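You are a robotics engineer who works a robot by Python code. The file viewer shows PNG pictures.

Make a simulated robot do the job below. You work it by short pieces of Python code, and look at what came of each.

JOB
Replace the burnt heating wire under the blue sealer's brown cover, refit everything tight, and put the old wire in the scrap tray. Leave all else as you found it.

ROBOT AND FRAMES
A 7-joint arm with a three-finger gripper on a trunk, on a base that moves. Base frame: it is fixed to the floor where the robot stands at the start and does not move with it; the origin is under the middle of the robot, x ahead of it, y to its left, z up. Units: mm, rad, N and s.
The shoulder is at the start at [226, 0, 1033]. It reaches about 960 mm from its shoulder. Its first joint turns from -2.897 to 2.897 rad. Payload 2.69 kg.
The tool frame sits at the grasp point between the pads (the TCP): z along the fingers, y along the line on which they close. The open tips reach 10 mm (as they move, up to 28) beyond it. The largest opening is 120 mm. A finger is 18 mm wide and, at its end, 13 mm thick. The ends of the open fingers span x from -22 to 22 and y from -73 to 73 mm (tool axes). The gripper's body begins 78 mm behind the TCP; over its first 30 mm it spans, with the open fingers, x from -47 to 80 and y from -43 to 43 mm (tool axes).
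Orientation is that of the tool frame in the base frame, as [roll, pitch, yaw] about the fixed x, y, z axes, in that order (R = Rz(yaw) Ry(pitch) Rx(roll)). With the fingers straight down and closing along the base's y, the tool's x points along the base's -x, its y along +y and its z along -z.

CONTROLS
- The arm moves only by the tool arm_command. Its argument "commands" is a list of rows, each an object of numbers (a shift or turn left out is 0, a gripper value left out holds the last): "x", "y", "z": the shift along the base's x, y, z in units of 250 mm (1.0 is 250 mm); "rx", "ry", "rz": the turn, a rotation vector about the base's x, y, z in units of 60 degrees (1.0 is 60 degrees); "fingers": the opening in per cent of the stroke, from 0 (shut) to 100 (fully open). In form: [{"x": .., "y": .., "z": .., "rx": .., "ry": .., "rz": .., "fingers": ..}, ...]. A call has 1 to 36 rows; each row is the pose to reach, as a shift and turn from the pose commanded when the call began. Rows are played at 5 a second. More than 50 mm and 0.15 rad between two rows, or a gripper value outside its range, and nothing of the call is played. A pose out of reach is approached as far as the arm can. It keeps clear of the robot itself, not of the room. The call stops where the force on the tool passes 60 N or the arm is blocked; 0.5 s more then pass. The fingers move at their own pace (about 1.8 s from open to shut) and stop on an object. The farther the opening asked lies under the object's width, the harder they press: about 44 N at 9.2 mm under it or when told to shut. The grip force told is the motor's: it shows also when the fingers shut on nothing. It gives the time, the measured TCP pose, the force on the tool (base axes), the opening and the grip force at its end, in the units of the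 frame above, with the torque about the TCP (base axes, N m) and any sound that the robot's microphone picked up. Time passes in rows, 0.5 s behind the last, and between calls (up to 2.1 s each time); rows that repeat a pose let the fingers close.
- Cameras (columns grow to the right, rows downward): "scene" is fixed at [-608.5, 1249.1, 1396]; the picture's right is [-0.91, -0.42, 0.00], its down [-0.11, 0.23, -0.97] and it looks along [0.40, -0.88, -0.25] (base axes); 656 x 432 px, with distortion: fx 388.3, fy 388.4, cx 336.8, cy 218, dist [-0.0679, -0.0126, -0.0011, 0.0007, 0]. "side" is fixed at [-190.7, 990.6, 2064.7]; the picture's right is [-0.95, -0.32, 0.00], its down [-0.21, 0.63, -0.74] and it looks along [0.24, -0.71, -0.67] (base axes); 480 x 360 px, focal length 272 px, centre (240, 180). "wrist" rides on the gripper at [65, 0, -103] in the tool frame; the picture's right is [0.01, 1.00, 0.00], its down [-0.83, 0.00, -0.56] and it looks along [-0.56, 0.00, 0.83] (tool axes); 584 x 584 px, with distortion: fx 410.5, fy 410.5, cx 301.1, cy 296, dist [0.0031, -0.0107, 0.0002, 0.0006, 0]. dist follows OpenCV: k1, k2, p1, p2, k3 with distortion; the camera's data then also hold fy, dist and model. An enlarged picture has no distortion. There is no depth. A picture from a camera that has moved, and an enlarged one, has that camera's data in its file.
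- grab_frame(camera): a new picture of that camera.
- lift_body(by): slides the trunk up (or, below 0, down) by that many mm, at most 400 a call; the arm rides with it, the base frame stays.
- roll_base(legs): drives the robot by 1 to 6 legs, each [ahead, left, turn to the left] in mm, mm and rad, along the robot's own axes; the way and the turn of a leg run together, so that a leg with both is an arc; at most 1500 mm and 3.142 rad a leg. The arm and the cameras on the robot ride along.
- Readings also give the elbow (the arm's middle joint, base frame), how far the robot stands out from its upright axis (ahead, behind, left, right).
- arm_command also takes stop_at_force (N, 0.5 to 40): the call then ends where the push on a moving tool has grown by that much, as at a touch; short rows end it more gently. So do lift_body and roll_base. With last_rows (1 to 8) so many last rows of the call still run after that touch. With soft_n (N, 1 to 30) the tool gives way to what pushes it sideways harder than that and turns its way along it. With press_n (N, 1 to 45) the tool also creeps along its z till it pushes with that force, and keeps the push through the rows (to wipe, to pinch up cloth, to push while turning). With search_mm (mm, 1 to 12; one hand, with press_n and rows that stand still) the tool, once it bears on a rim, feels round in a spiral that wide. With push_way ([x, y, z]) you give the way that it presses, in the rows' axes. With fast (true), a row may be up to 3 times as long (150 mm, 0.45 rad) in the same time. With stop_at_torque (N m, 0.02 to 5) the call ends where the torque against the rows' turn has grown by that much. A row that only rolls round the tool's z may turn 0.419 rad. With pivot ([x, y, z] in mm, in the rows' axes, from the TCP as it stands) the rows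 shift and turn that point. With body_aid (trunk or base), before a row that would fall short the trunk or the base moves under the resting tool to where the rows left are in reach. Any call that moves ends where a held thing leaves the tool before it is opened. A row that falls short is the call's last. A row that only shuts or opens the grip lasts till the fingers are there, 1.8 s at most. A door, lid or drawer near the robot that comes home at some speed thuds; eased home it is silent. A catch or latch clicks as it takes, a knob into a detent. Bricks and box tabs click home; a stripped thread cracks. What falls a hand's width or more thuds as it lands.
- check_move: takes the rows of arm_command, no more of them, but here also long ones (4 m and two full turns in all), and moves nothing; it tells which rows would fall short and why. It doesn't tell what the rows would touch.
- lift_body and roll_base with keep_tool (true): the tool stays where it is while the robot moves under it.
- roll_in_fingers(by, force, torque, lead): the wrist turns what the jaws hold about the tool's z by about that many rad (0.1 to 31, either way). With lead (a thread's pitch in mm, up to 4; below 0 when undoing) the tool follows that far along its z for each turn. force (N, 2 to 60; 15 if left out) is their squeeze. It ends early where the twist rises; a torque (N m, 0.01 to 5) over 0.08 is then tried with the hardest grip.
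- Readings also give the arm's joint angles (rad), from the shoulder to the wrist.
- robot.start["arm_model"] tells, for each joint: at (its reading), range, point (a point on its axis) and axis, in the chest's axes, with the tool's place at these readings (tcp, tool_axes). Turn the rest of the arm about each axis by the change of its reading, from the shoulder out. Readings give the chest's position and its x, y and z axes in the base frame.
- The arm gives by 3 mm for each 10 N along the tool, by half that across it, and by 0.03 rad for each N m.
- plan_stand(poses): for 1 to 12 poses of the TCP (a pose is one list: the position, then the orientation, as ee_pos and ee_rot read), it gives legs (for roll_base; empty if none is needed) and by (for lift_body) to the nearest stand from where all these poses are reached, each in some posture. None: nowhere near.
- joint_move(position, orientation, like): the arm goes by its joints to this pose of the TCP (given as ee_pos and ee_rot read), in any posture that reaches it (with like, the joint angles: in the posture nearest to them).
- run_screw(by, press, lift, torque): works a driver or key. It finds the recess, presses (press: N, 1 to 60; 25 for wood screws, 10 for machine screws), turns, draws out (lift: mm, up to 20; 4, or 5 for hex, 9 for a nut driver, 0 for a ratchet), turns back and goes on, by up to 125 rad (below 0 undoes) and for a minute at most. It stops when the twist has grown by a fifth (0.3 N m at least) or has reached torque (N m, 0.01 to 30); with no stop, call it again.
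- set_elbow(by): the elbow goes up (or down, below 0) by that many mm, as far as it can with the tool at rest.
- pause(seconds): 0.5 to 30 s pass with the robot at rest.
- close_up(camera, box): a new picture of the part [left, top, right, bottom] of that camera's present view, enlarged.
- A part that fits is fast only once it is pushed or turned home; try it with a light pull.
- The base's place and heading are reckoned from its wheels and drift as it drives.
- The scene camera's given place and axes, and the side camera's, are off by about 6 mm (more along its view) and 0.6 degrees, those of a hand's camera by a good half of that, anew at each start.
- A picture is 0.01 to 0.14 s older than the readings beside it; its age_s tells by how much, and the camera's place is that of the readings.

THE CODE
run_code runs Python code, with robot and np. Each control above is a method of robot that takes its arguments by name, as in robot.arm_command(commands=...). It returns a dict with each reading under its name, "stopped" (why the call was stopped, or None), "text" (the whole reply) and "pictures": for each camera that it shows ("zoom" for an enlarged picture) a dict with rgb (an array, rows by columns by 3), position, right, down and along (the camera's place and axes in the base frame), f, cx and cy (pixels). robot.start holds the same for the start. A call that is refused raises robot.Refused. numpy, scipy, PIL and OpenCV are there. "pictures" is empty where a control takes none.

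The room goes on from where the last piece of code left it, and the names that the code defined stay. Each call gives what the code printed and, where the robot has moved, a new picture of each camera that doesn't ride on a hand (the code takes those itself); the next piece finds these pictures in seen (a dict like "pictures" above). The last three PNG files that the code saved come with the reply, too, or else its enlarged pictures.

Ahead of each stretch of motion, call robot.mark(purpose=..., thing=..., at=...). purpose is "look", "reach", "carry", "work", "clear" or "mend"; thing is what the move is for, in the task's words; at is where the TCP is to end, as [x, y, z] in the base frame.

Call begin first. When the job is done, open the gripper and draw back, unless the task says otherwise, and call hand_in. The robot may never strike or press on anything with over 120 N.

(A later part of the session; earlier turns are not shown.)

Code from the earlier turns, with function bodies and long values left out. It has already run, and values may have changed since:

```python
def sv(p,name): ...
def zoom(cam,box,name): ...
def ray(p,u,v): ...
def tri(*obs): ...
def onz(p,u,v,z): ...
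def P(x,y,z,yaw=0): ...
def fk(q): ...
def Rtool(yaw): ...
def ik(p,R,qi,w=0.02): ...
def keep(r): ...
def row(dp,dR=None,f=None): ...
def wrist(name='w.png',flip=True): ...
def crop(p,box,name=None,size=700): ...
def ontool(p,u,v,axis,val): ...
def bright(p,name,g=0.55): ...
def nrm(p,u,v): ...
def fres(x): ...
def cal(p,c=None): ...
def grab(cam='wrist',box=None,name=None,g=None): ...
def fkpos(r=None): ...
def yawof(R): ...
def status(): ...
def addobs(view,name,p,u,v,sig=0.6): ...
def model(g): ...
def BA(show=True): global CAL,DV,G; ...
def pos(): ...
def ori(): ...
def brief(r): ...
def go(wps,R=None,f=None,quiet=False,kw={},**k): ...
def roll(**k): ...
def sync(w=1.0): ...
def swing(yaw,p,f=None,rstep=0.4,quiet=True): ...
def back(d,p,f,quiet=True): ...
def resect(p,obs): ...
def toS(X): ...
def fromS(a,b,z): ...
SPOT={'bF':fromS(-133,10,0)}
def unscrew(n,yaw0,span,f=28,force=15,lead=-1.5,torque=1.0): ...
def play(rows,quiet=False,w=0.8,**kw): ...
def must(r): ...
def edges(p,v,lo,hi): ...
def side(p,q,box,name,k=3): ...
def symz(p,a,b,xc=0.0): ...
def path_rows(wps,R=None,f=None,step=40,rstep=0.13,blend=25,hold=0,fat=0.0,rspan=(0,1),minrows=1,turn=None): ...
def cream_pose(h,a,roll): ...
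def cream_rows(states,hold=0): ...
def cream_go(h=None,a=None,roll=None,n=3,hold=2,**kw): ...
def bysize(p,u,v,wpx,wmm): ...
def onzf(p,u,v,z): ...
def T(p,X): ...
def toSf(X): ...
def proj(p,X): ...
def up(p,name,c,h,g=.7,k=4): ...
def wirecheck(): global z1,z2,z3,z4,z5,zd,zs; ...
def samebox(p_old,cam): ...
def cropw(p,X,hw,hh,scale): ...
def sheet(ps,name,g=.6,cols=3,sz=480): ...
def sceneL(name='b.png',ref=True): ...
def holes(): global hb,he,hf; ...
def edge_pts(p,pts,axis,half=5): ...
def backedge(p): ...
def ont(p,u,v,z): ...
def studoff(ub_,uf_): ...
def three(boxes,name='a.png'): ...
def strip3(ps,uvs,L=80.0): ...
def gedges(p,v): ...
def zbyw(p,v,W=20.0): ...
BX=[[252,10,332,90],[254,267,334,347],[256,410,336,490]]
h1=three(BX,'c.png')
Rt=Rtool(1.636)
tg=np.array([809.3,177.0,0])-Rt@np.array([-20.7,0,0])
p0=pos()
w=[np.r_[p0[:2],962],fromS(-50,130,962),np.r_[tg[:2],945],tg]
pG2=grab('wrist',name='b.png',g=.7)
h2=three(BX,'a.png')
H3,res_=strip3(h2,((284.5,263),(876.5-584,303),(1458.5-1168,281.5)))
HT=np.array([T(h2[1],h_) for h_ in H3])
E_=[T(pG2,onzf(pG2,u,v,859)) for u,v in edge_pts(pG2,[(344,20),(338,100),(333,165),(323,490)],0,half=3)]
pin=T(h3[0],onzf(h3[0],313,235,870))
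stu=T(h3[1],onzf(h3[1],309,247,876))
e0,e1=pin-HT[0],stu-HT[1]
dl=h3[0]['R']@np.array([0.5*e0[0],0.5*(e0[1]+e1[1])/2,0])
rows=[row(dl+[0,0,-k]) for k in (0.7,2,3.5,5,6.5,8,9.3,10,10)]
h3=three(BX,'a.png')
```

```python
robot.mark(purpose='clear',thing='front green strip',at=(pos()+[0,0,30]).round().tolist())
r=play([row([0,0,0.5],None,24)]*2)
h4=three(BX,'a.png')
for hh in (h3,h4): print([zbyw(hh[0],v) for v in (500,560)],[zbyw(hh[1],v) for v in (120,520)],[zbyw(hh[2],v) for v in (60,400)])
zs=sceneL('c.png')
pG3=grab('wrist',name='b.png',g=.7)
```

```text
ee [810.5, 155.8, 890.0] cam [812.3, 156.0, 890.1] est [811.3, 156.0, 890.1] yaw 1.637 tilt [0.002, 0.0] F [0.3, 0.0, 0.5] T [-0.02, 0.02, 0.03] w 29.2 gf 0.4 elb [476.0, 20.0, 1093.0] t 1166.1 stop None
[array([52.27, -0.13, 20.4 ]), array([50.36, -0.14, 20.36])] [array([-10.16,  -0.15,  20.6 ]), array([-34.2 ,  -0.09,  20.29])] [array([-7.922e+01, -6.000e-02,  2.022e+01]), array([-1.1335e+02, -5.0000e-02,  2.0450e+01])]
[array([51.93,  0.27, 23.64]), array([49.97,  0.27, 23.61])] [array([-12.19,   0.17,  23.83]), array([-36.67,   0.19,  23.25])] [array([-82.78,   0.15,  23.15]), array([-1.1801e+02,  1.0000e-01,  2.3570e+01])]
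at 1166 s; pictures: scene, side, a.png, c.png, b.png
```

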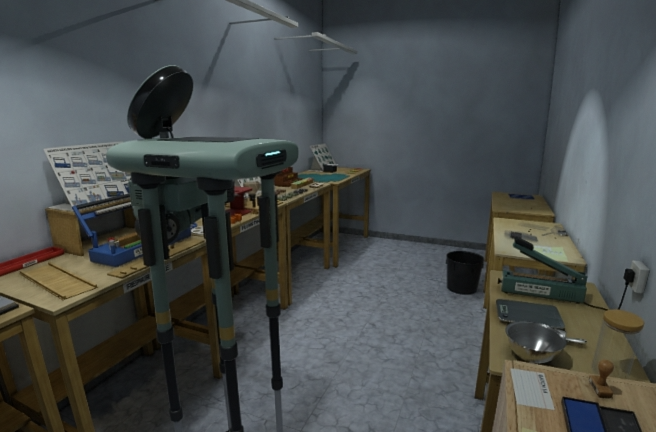

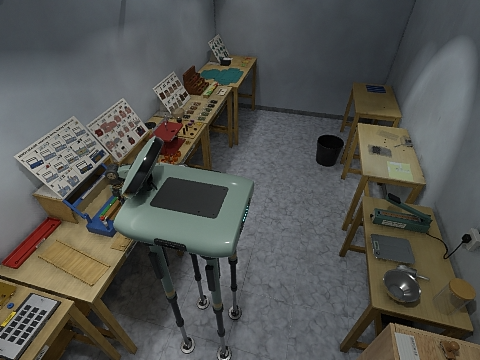

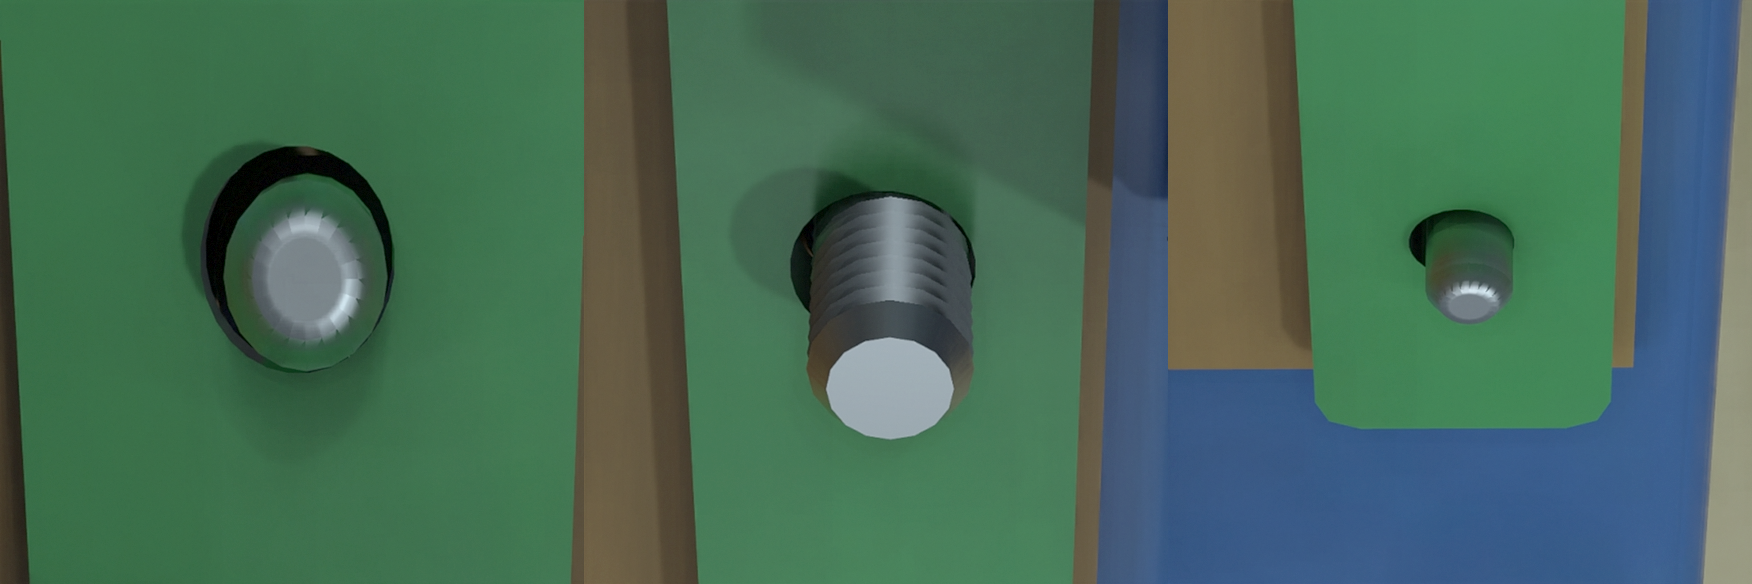

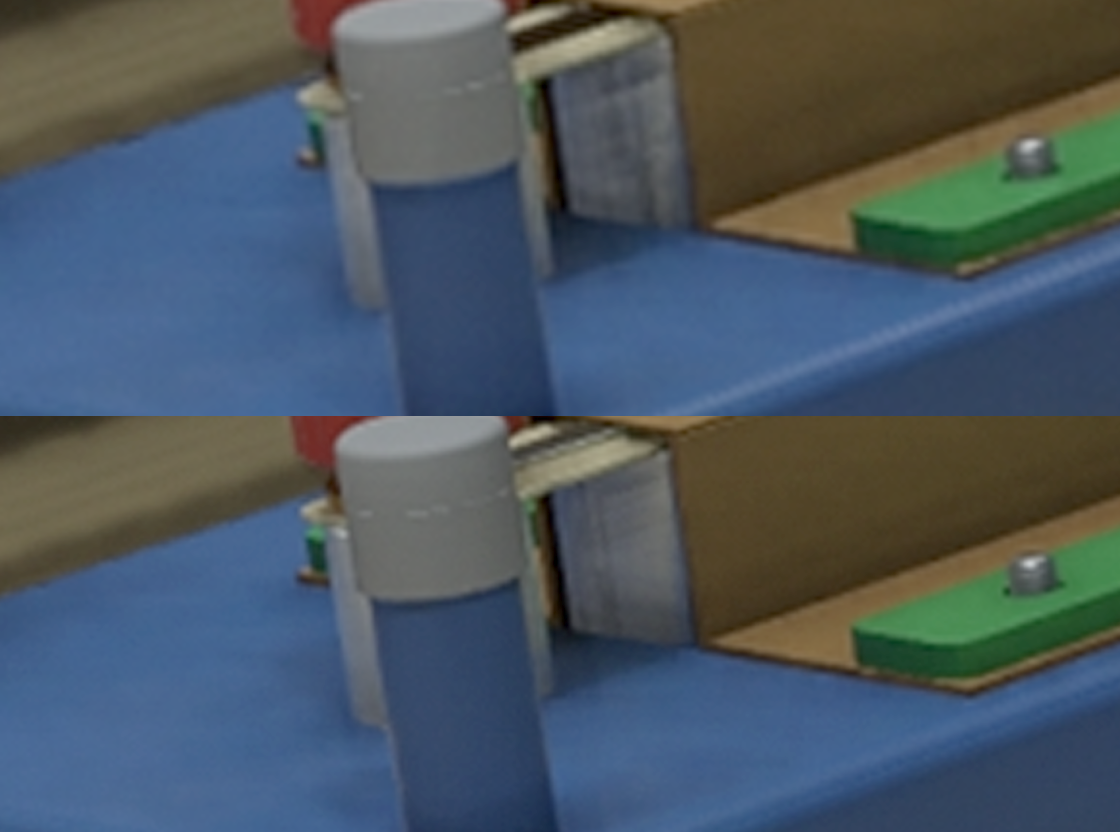

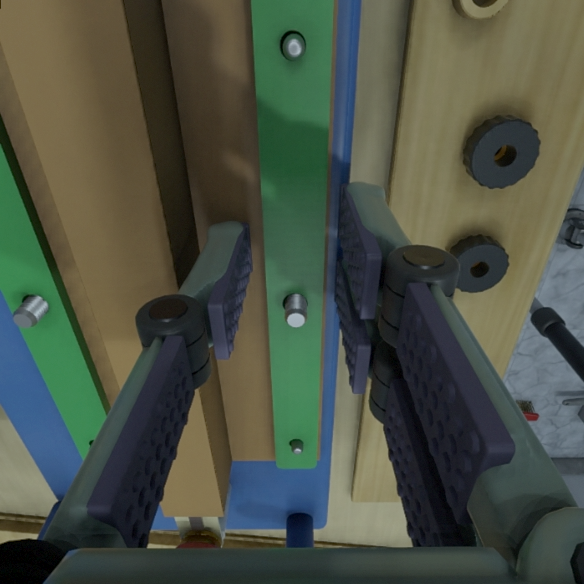

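```python
zbk=grab('wrist',box=[0,280,70,350],name='c.png',g=.8)
REF={'sF':onzf(h4[1],890-584,388,876),'pFR':onzf(h4[0],305,278,870),'pFL':onzf(h4[2],1469-1168,307,870)}
print({k_:toSf(v_) for k_,v_ in REF.items()})
N=SPOT['bF']
robot.mark(purpose='reach',thing='front black nut',at=[722,181,840])
p0=pos()
rows=path_rows([p0+[0,0,28],np.r_[N[0]+0.5,N[1],915],np.r_[N[0]+0.5,N[1],860]],Rtool(1.637),f=33,step=22,blend=25,fat=0.25)
r=play(rows+[rows[-1]])
pL=grab('wrist',name='a.png',g=.6)
zw=grab('wrist',box=[235,175,355,295],name='b.png',g=.45)
```

```text
{'sF': array([-4.59e+01,  9.00e-02,  8.76e+02]), 'pFR': array([-45.85, -79.98, 870.  ]), 'pFL': array([-45.92,  82.12, 870.  ])}
ee [723.7, 180.8, 859.5] cam [723.2, 182.3, 860.5] est [723.1, 181.9, 860.1] yaw 1.637 tilt [-0.0, -0.001] F [-0.3, -0.5, -0.2] T [0.03, 0.01, -0.01] w 39.4 gf 0.2 elb [398.0, 23.0, 1076.0] t 1168.8 stop None
at 1169 s; pictures: scene, side, c.png, a.png, b.png
```

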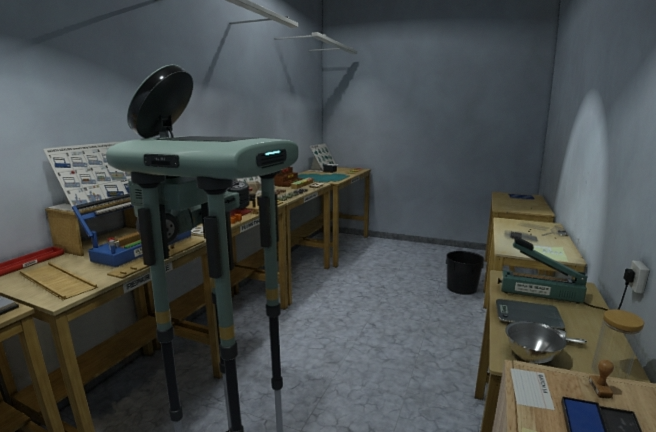

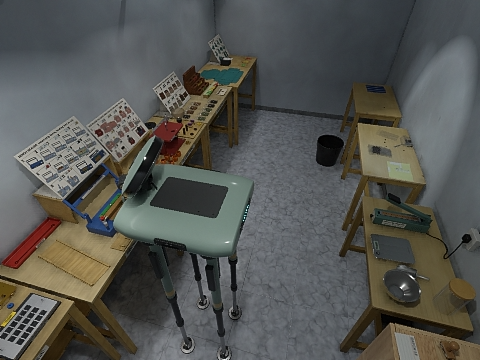

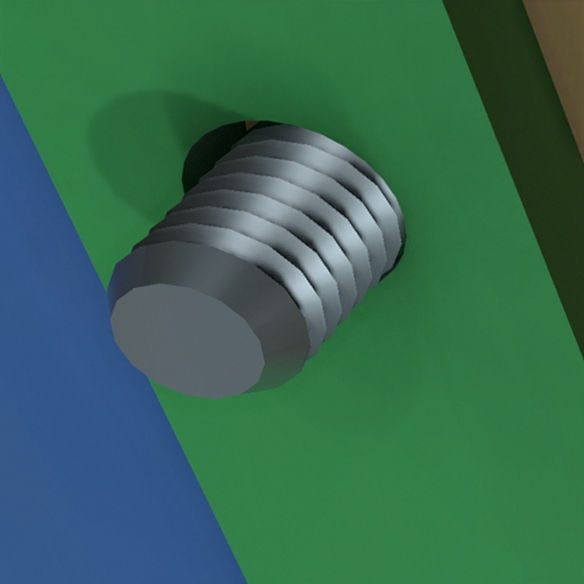

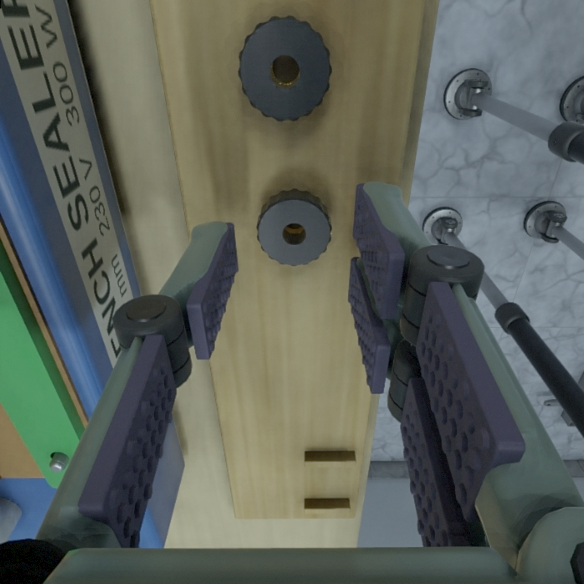

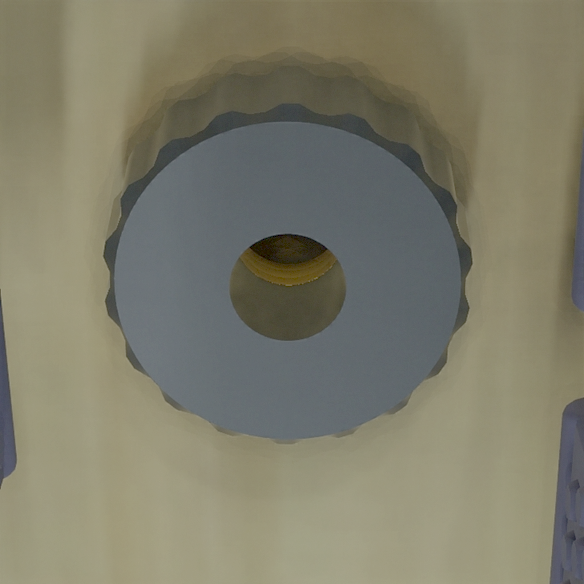

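```python
REF['sB']=onzf(zbk,187,341,876); REF['pFL']=onzf(h4[2],1469-1168,307,871.3); print({k_:toSf(v_) for k_,v_ in REF.items()})
X=onzf(zw,288,287,824.2); t=T(zw,X); DB=np.linalg.norm(onzf(zw,115,280,824.2)-onzf(zw,461,280,824.2)); print(X,t,DB)
d=zw['R']@np.array([0.8*t[0],0.8*(t[1]-0.5),t[2]-16.0])
r=must(play([row(d*k) for k in (0.2,0.45,0.7,0.9,1,1)],stop_at_force=4))
r=must(play([row([0,0,0],None,19)]*3))
zw=grab('wrist',box=[230,195,360,325],name='a.png',g=.45)
```

```text
{'sF': array([-4.59e+01,  9.00e-02,  8.76e+02]), 'pFR': array([-45.85, -79.98, 870.  ]), 'pFL': array([-45.93,  80.28, 871.3 ]), 'sB': array([4.825e+01, 9.000e-02, 8.760e+02])}
[723.15834138 181.26079216 824.2       ] [ 0.99  0.06 36.25] 25.490834601570985
ee [723.6, 181.4, 840.4] cam [724.0, 182.6, 838.5] est [723.5, 181.9, 839.6] yaw 1.638 tilt [0.001, -0.001] F [1.0, -0.1, -0.4] T [-0.02, 0.04, 0.02] w 39.4 gf 0.0 elb [398.0, 24.0, 1066.0] t 1170.3 stop None
ee [723.7, 181.4, 840.4] cam [723.1, 180.2, 839.0] est [723.3, 181.2, 839.7] yaw 1.637 tilt [-0.002, -0.003] F [0.0, -0.6, 0.4] T [0.0, 0.01, -0.01] w 26.6 gf 13.4 elb [396.0, 24.0, 1064.0] t 1171.5 stop None
  > mean force: [0.21, 0.13, -0.16]
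at 1172 s; pictures: scene, side, a.png
```

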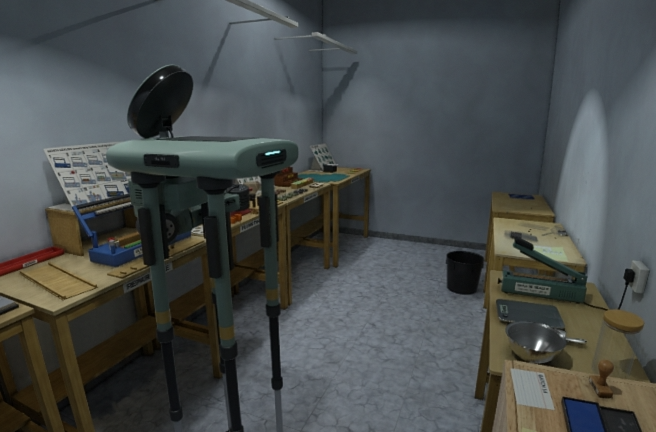

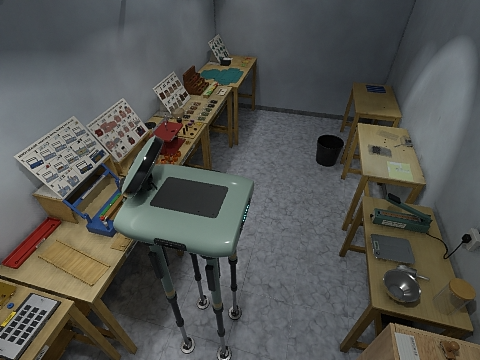

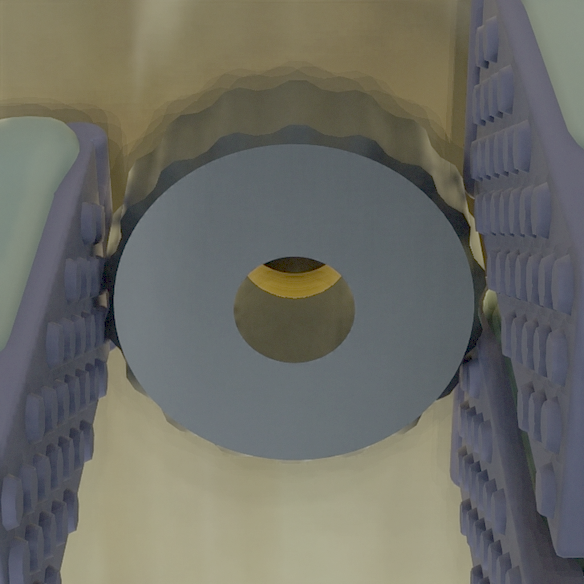

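```python
X,t=bysize(zw,294,309.5,360,25.5); print(X,t)
nutT=np.array([t[0],t[1],t[2]+15.0])
robot.mark(purpose='carry',thing='front black nut onto its stud',at=[810,177,902])
Rt=Rtool(1.637)
tg=np.array([809.4,177.0,880.2])-Rt@nutT; tg[0]-=0.8; print(tg)
p0=pos()
r=go([np.r_[p0[:2],928],np.r_[tg[:2],928],tg],Rt,step=20,blend=25,hold=1)
pL=grab('wrist',name='b.png',g=.6)
r1=grab('wrist',box=[10,205,90,285]); r2=grab('wrist',box=[266,350,326,410]); r3=grab('wrist',box=[230,160,360,290])
sheet([r1,r2,r3],'a.png',g=.6,cols=3,sz=584)
```

```text
[722.54449294 179.75147115 823.48884685] [ 0.34  0.59 15.54]
[809.1662147  177.37828682 910.74      ]
ee [808.0, 176.5, 910.2] cam [808.4, 176.8, 911.5] est [808.7, 176.7, 910.7] yaw 1.638 tilt [0.001, 0.001] F [0.6, 1.3, 0.4] T [0.01, 0.0, 0.01] w 26.6 gf 13.2 elb [482.0, 28.0, 1108.0] t 1174.4 stop None
at 1174 s; pictures: scene, side, b.png, a.png
```

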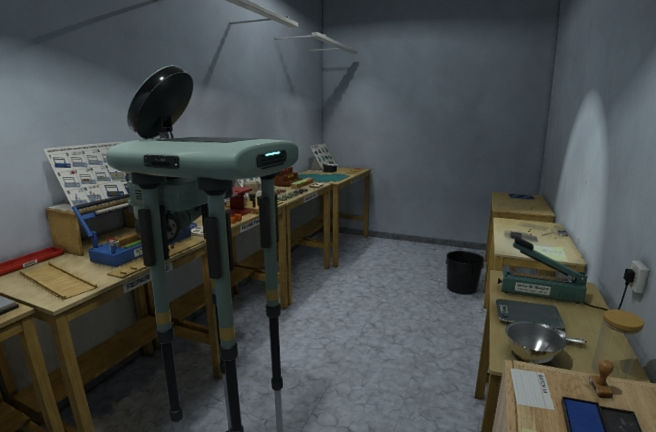

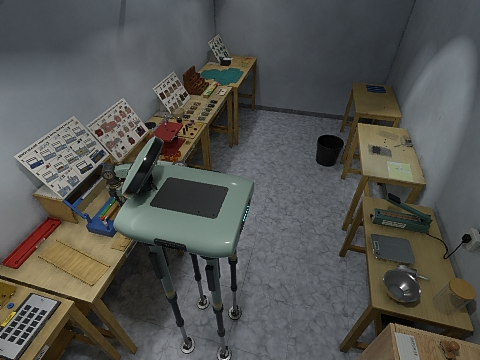

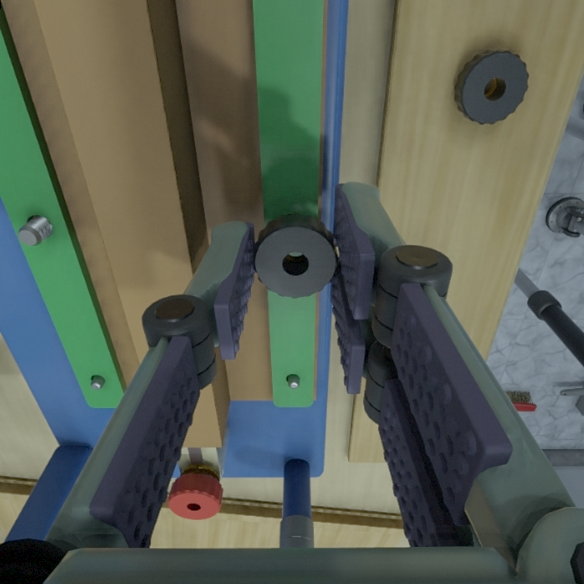

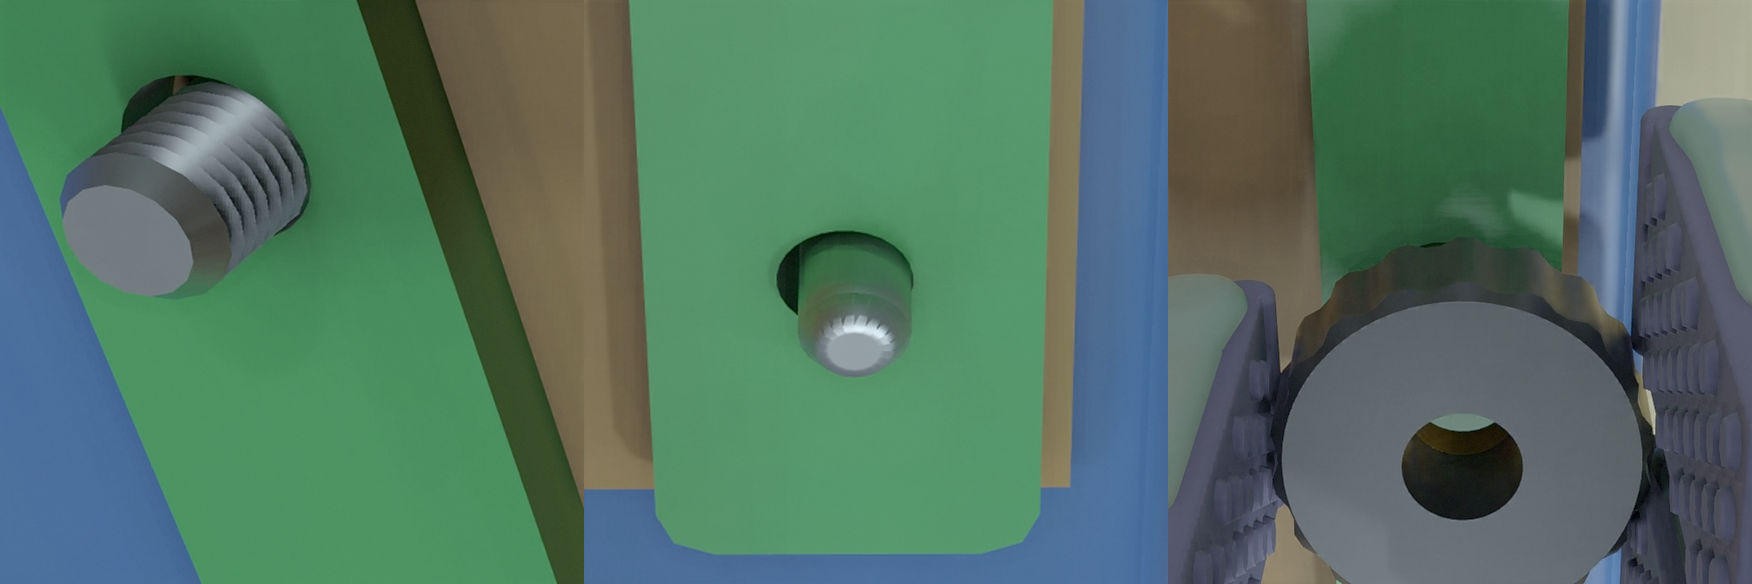

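```python
def locate(obs,target):
    # shift of the model that makes its points lie on the rays
    A=np.zeros((3,3));b=np.zeros(3);Ms=[]
    for p,uv,X in obs:
        o,d=ray(p,*uv); M_=np.eye(3)-np.outer(d,d); A+=M_; b+=M_@(o-X); Ms.append((M_,o-X))
    s_=np.linalg.solve(A,b); print('shift',s_.round(2),'res',[round(float(np.linalg.norm(M_@(s_-e))),2) for M_,e in Ms])
    return T(obs[0][0],target+s_)
st=locate([(r1,(127,240),REF['sB']),(r2,(855-584,351),REF['pFL'])],REF['sF']); e=st-nutT; print(st,e)
```

```text
shift [-1.05 -0.51  0.77] res [0.15, 0.15]
[ 0.39 -0.77 34.71] [ 0.05 -1.36  4.17]
at 1174 s; pictures: none, as the robot has not moved
```

```python
dl=r1['R']@np.array([0,-0.9,0]); dl[2]=0
r=play([row(dl*k+[0,0,-z_]) for k,z_ in ((0.6,1.2),(1,2.8),(1,2.8))])
r1=grab('wrist',box=[0,205,80,285]); r2=grab('wrist',box=[266,355,326,415]); r3=grab('wrist',box=[230,160,360,290])
sheet([r1,r2,r3],'a.png',g=.6,cols=3,sz=584)
```

```text
ee [809.7, 177.7, 907.2] cam [809.6, 178.0, 908.1] est [809.6, 177.5, 907.7] yaw 1.638 tilt [-0.0, 0.001] F [0.7, 0.1, -0.3] T [-0.01, 0.04, 0.01] w 26.6 gf 13.2 elb [482.0, 24.0, 1106.0] t 1175.1 stop None
at 1175 s; pictures: scene, side, a.png
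```

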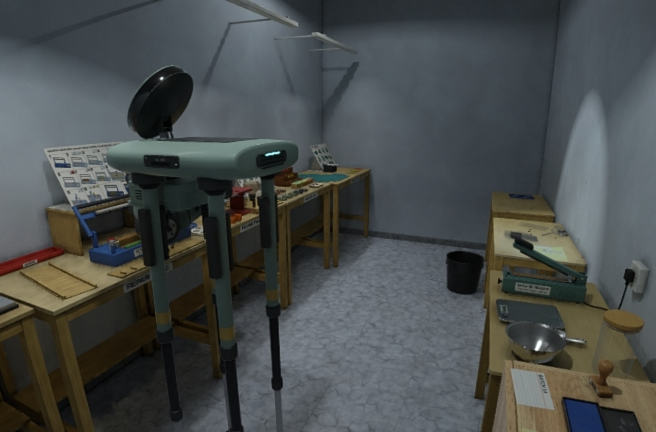

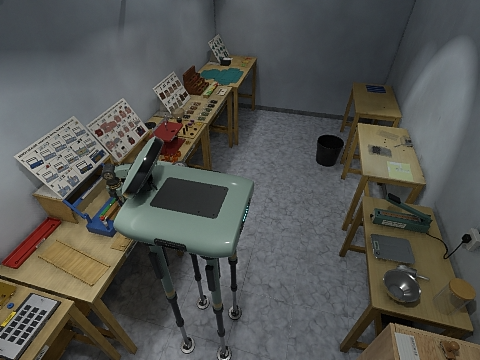

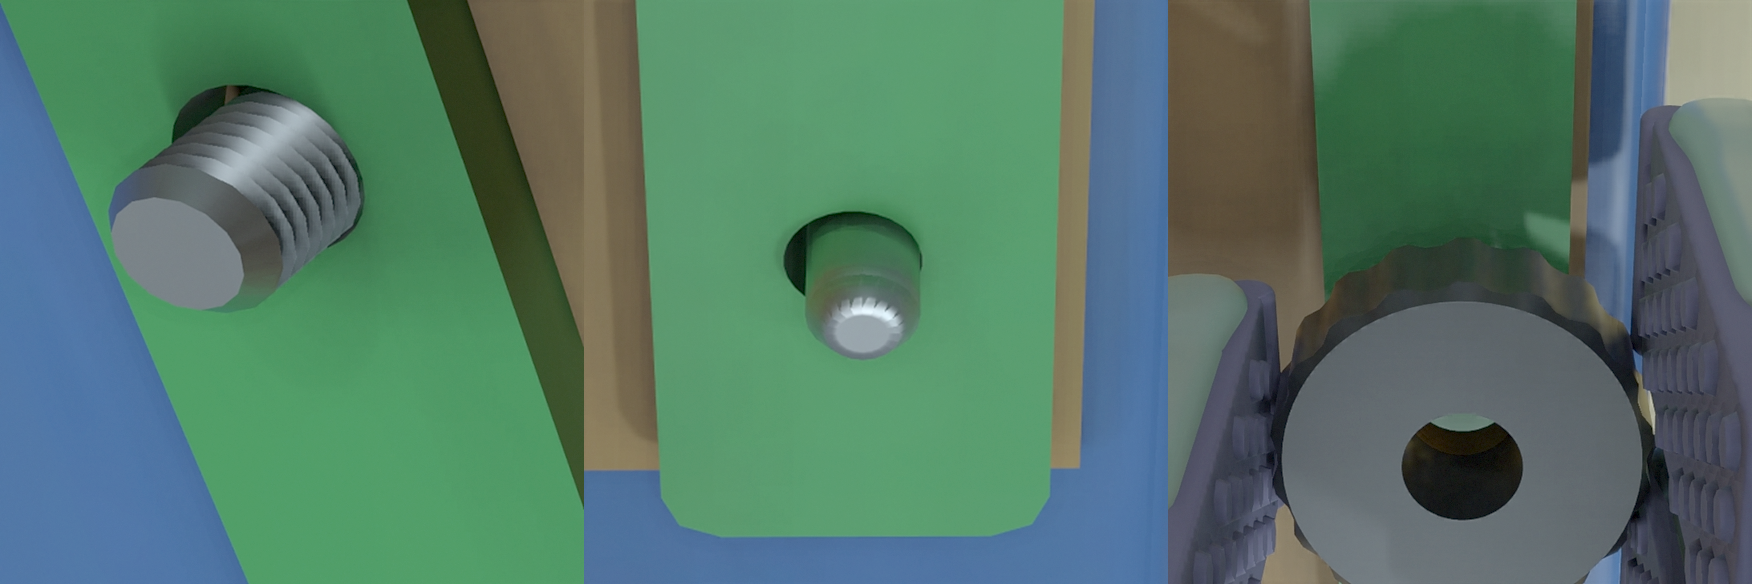

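```python
st=locate([(r1,(177,253.5),REF['sB']),(r2,(863-584,333),REF['pFL'])],REF['sF']); e=st-nutT; print(st,e)
dl=r1['R']@np.array([0.5*e[0],0.5*e[1],0]); dl[2]=0
rows=[row(dl+[0,0,-0.5])]+[row(dl+[0,0,-k]) for k in np.arange(1.5,11.6,1.0)]
r=play(rows,stop_at_force=4)
r3=grab('wrist',box=[230,195,360,325],name='a.png',g=.45)
```

```text
shift [-0.3   0.17 -0.27] res [0.05, 0.05]
[ 0.93 -0.37 32.33] [ 0.59 -0.96  1.79]
ee [810.8, 176.4, 905.5] cam [810.5, 176.4, 906.5] est [810.7, 176.2, 905.8] yaw 1.638 tilt [-0.004, 0.0] F [-1.6, -1.9, -1.0] T [-0.04, 0.08, 0.0] w 26.6 gf 13.7 elb [486.0, 25.0, 1108.0] t 1176.7 stop stopped in row 6: the force on the tool changed by as much as was asked; the commanded pose now lies on the row's line, as far along as the tool got
  > stopped in row 6: the force on the tool changed by as much as was asked; the commanded pose now lies on the row's line, as far along as the tool got
at 1177 s; pictures: scene, side, a.png
```

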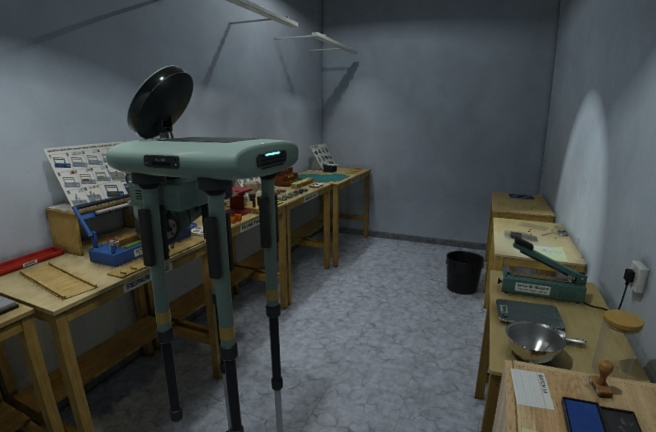

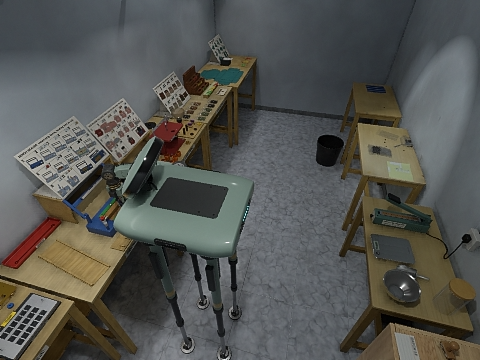

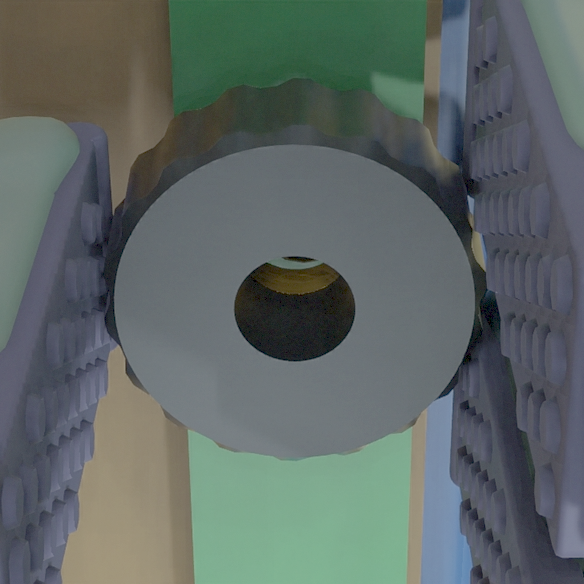

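```python
r1=grab('wrist',box=[0,205,80,285]); r2=grab('wrist',box=[266,355,326,415]); r3=grab('wrist',box=[275,240,315,280])
sheet([r1,r2,r3],'a.png',g=.5,cols=3,sz=584)
```

```text
at 1177 s; pictures: a.png
```

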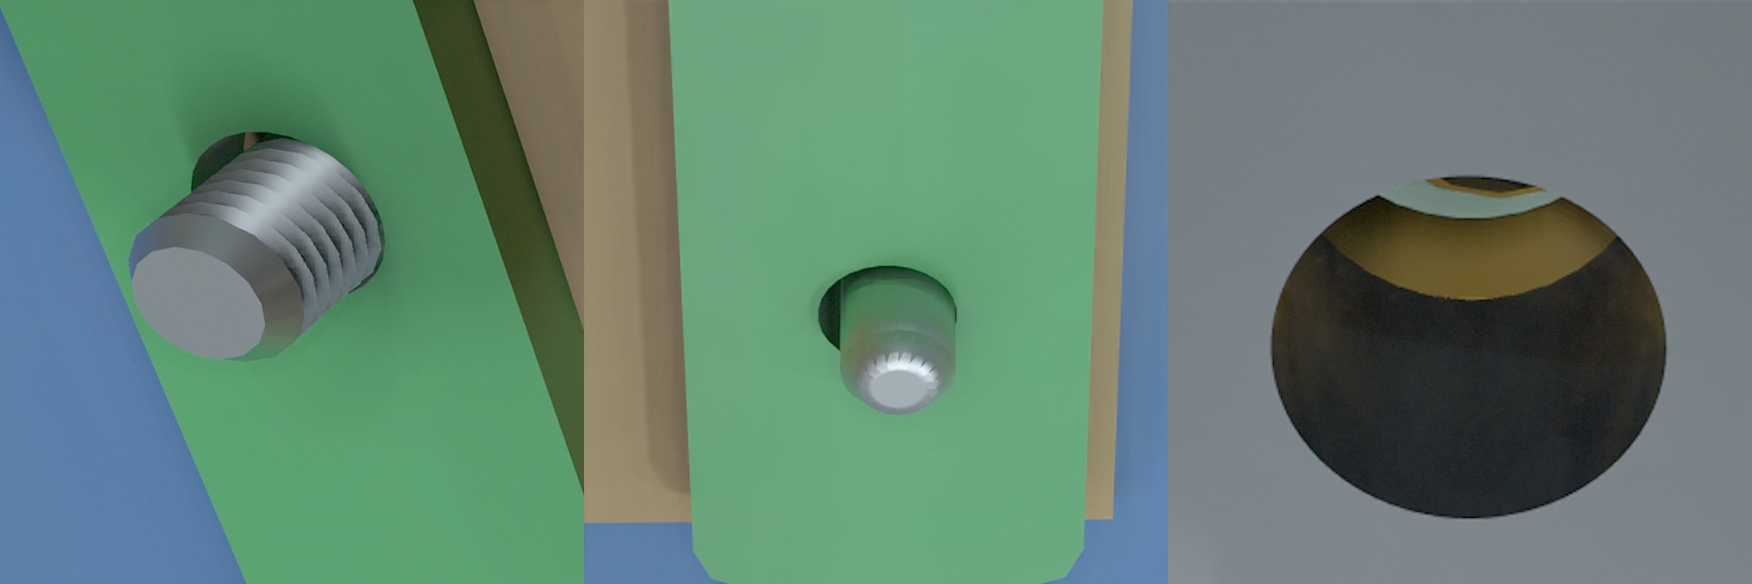

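```python
st=locate([(r1,(198,303),REF['sB']),(r2,(898-584,388),REF['pFL'])],REF['sF']); e=st-nutT; print(st,e)
dl=r1['R']@np.array([np.clip(0.5*e[0],-.4,.4),np.clip(0.8*e[1],-.6,.6),0]); dl[2]=0
rows=[row(dl+[0,0,0])]+[row(dl+[0,0,-k]) for k in np.arange(0.8,8.1,0.8)]
r=play(rows,stop_at_force=7)
r3=grab('wrist',box=[230,195,360,325],name='a.png',g=.45)
```

```text
shift [-1.24 -0.07  0.24] res [0.08, 0.08]
[-0.6   1.33 30.26] [-0.94  0.74 -0.28]
ee [809.5, 176.1, 902.6] cam [809.7, 177.5, 903.4] est [809.8, 176.4, 903.1] yaw 1.637 tilt [0.001, -0.001] F [1.7, -3.7, 0.3] T [-0.06, -0.02, -0.03] w 26.6 gf 13.3 elb [482.0, 23.0, 1102.0] t 1179.5 stop stopped in row 11: the force on the tool changed by as much as was asked; the commanded pose now lies on the row's line, as far along as the tool got
  > stopped in row 11: the force on the tool changed by as much as was asked; the commanded pose now lies on the row's line, as far along as the tool got
at 1179 s; pictures: scene, side, a.png
```

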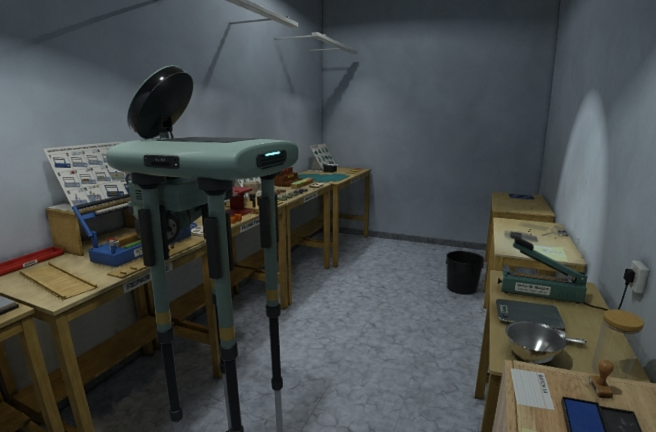

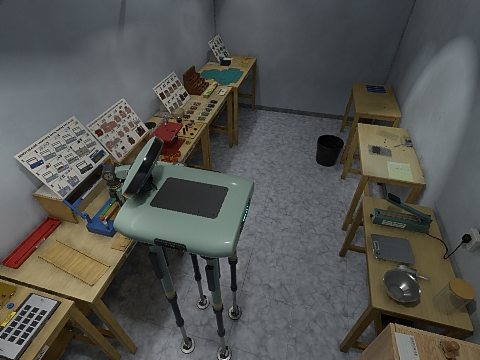

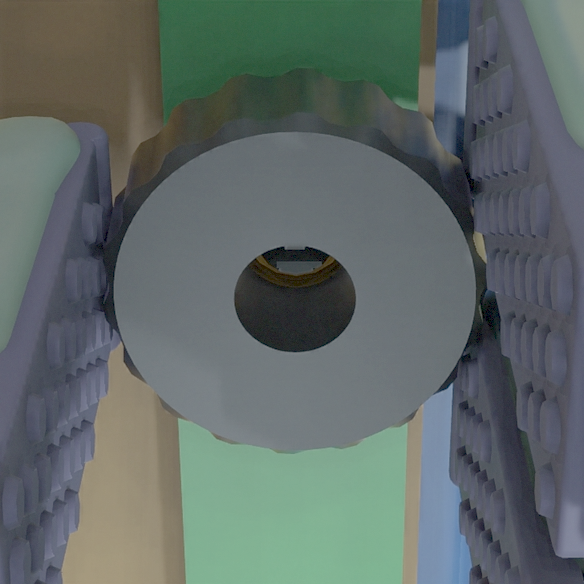

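```python
def yaw_in(lo): return (yawof(ori())-lo)%(2*np.pi)+lo
class Nut: pass
def turnrows(nu,y1,f,lead,dz=0.0,per=0.33):
    y0=yaw_in(nu.lo-0.6); d=y1-y0; n=max(int(np.ceil(abs(d)/per)),1); t=np.arange(1,n+1)/n; s=0.75*t+0.25*(3*t*t-2*t**3)
    p0=pos(); off0=p0[:2]-(nu.axis-(Rtool(y0)@nu.off)[:2]); rows=[]
    for k in s:
        xy=nu.axis-(Rtool(y0+d*k)@nu.off)[:2]+off0*max(0,1-2.5*k)
        rows.append(row(np.r_[xy-p0[:2],(lead*d/(2*np.pi)+dz)*k],[0,0,d*k],f))
    return rows,y0
def stroke(nu,f=19,tq=0.15,per=0.33,close=True,dz=0.0,y1=None):
    if close: 
        r=play([row([0,0,0],None,f)],quiet=True)
        if r['stopped']: brief(r); return r,0
    rows,y0=turnrows(nu,nu.lo if y1 is None else y1,f,nu.lead,dz,per)
    r=play(rows,quiet=True,stop_at_torque=tq); d=y0-yaw_in(nu.lo-0.6); nu.tot+=d
    print('turn %.2f tot %.2f z %.1f F'%(d,nu.tot,pos()[2]),r['contact_force'],'T',r['ft_torque'],'w',r['gripper_width'],r['stopped'],[v for k,v in r.items() if 'sound' in k])
    return r,d
def swingback(nu,f=28):
    zt=nu.z0-nu.lead*nu.tot/(2*np.pi)
    rows,y0=turnrows(nu,nu.hi,f,0.0,zt-pos()[2],0.36)
    r=play([row([0,0,0],None,f)]+rows,quiet=True)
    if r['stopped'] or np.linalg.norm(r['contact_force'])>3: brief(r)
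    return r
nF=Nut(); nF.axis=np.array([809.4,176.3]); nF.off=np.array([0.3,0.6,0]); nF.lo=-0.1; nF.hi=3.0; nF.lead=1.5; nF.tot=0; nF.z0=902.8
robot.mark(purpose='work',thing='screw the front black nut tight',at=[810,177,897])
r,d=stroke(nF,close=False,dz=-0.8)
if r['stopped'] is None:
    swingback(nF)
    r3=grab('wrist',box=[230,195,360,325],name='a.png',g=.45); print(pos(),yawof(ori()))
```

```text
turn 1.73 tot 1.73 z 902.0 F [-2.5, -1.6, 1.9] T [-0.12, 0.11, 0.03] w 26.6 None []
[808.66719518 177.81638033 902.01759343] 3.0005527656937243
at 1184 s; pictures: scene, side, a.png
```

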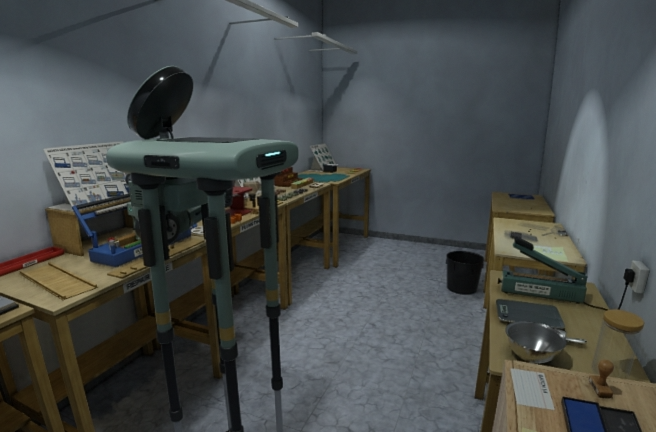

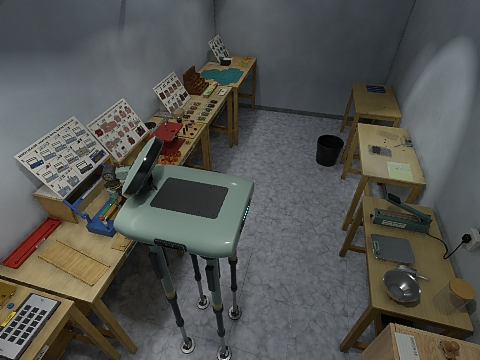

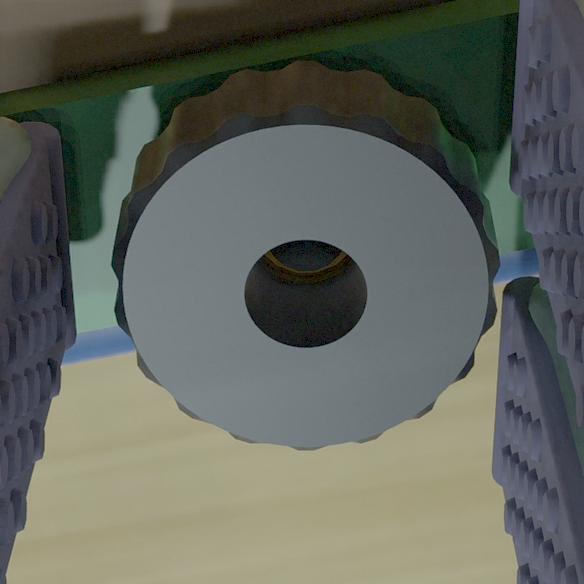

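```python
X,t=bysize(r3,306,293.5,365,25.5); print(X,t, pos()+ori()@t)
nF.axis=0.5*nF.axis+0.5*(pos()+ori()@t)[:2]; print(nF.axis)
for i in range(3):
    r,d=stroke(nF)
    if r['stopped']: break
    r=swingback(nF)
    if r['stopped']: break
r3=grab('wrist',box=[230,195,360,325],name='a.png',g=.45); print(pos(),yawof(ori()))
```

```text
[810.63044899 175.53347991 887.36405039] [ 2.15  1.45 14.6 ] [810.60267269 176.07488493 887.41943874]
[810.00133634 176.18744247]
turn 3.10 tot 4.83 z 900.8 F [-4.0, 0.0, -0.4] T [-0.11, 0.1, 0.01] w 26.9 None []
turn 3.10 tot 7.93 z 901.9 F [-5.0, 0.3, 2.8] T [0.11, 0.12, -0.01] w 27.3 None []
turn 3.11 tot 11.04 z 898.6 F [-7.9, 3.6, 0.7] T [0.08, 0.2, 0.03] w 27.0 None []
[811.07794498 176.54036757 900.2435653 ] 3.0030776530548606
at 1203 s; pictures: scene, side, a.png
```

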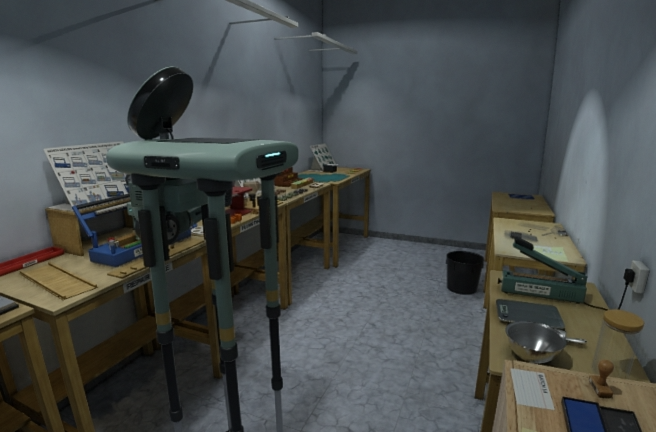

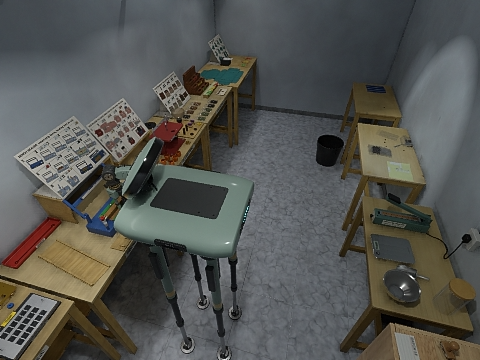

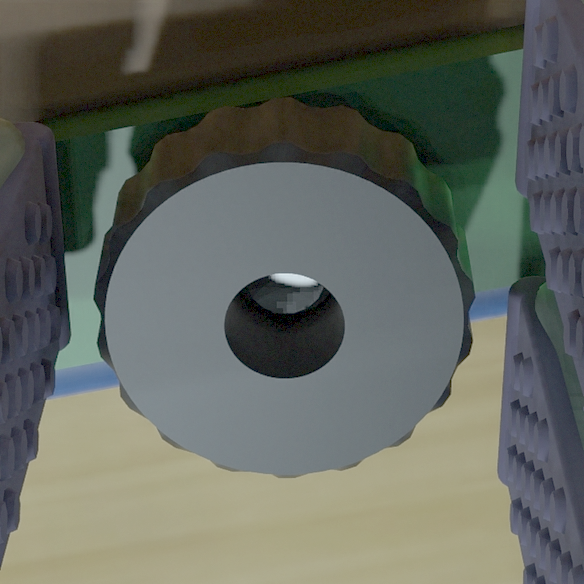

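```python
X,t=bysize(r3,284.5,325.5,358,25.5); print(X,t, pos()+ori()@t)
nF.axis=np.array([809.2,176.4])
for i in range(6):
    r,d=stroke(nF)
    if r['stopped']: break
    r=swingback(nF)
    if r['stopped']: break
r3=grab('wrist',box=[230,195,360,325],name='a.png',g=.45); print(pos(),yawof(ori()))
```

```text
[810.54172598 176.8367083  885.0780439 ] [-0.97 -0.09 15.55] [810.15553023 176.70794804 884.69131248]
turn 3.11 tot 14.15 z 900.0 F [-4.4, 1.8, 0.8] T [0.03, 0.06, 0.01] w 26.7 None []
turn 3.11 tot 17.25 z 899.0 F [-0.1, 3.0, 0.6] T [0.18, 0.05, 0.04] w 26.8 None []
turn 3.11 tot 20.36 z 897.5 F [1.4, 2.2, -0.5] T [0.1, -0.01, 0.0] w 26.7 None []
turn 3.11 tot 23.47 z 898.1 F [-2.0, 2.1, 0.7] T [0.12, 0.03, 0.05] w 26.8 None []
turn 2.49 tot 25.96 z 896.3 F [1.7, 2.0, 0.4] T [0.0, -0.07, -0.1] w 26.7 stopped in row 9: the torque grew by the amount asked; the commanded pose is now the measured one []
[809.27065378 176.22333124 896.30850069] 0.5130643653558525
at 1229 s; pictures: scene, side, a.png
```

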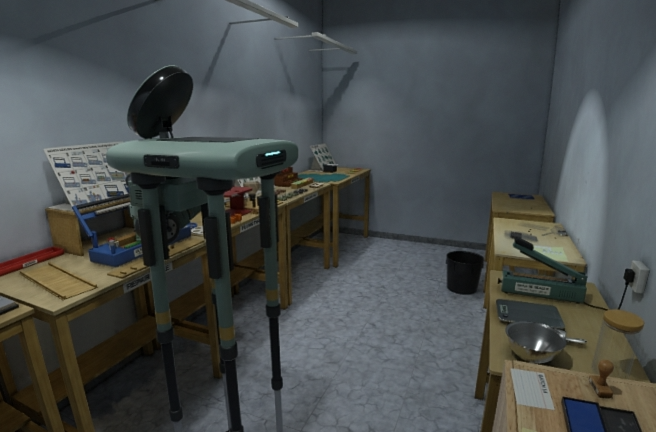

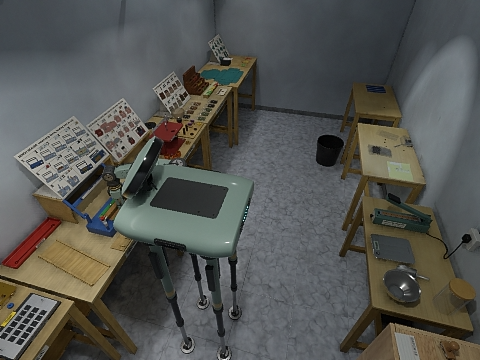

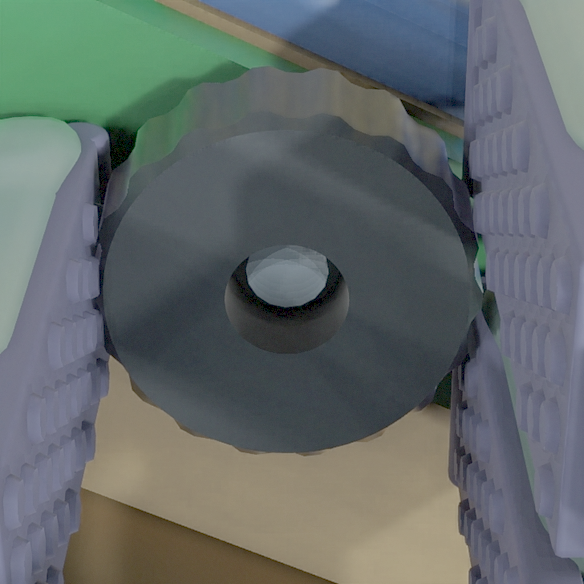

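```python
r=play([row([0,0,0],None,0)]*2)
ra=grab('wrist',box=[230,195,360,325])
r,d=stroke(nF,f=0,tq=0.7,per=0.05,close=False)
rb=grab('wrist',box=[230,195,360,325])
sheet([ra,rb],'a.png',g=.45,cols=2,sz=584); print(yawof(ori()))
```

```text
ee [808.7, 176.2, 896.7] cam [810.1, 176.3, 896.4] est [809.4, 176.3, 896.4] yaw 0.512 tilt [-0.002, 0.005] F [3.0, 2.1, 0.0] T [-0.07, -0.07, 0.04] w 26.4 gf 41.6 elb [477.0, 35.0, 1138.0] t 1230.2 stop None
  > mean force: [2.52, 1.71, 0.01]
turn 0.60 tot 26.56 z 895.3 F [-1.5, 1.9, 2.6] T [-0.01, 0.04, 0.35] w 26.4 None []
-0.08729221651150633
at 1234 s; pictures: scene, side, a.png
```

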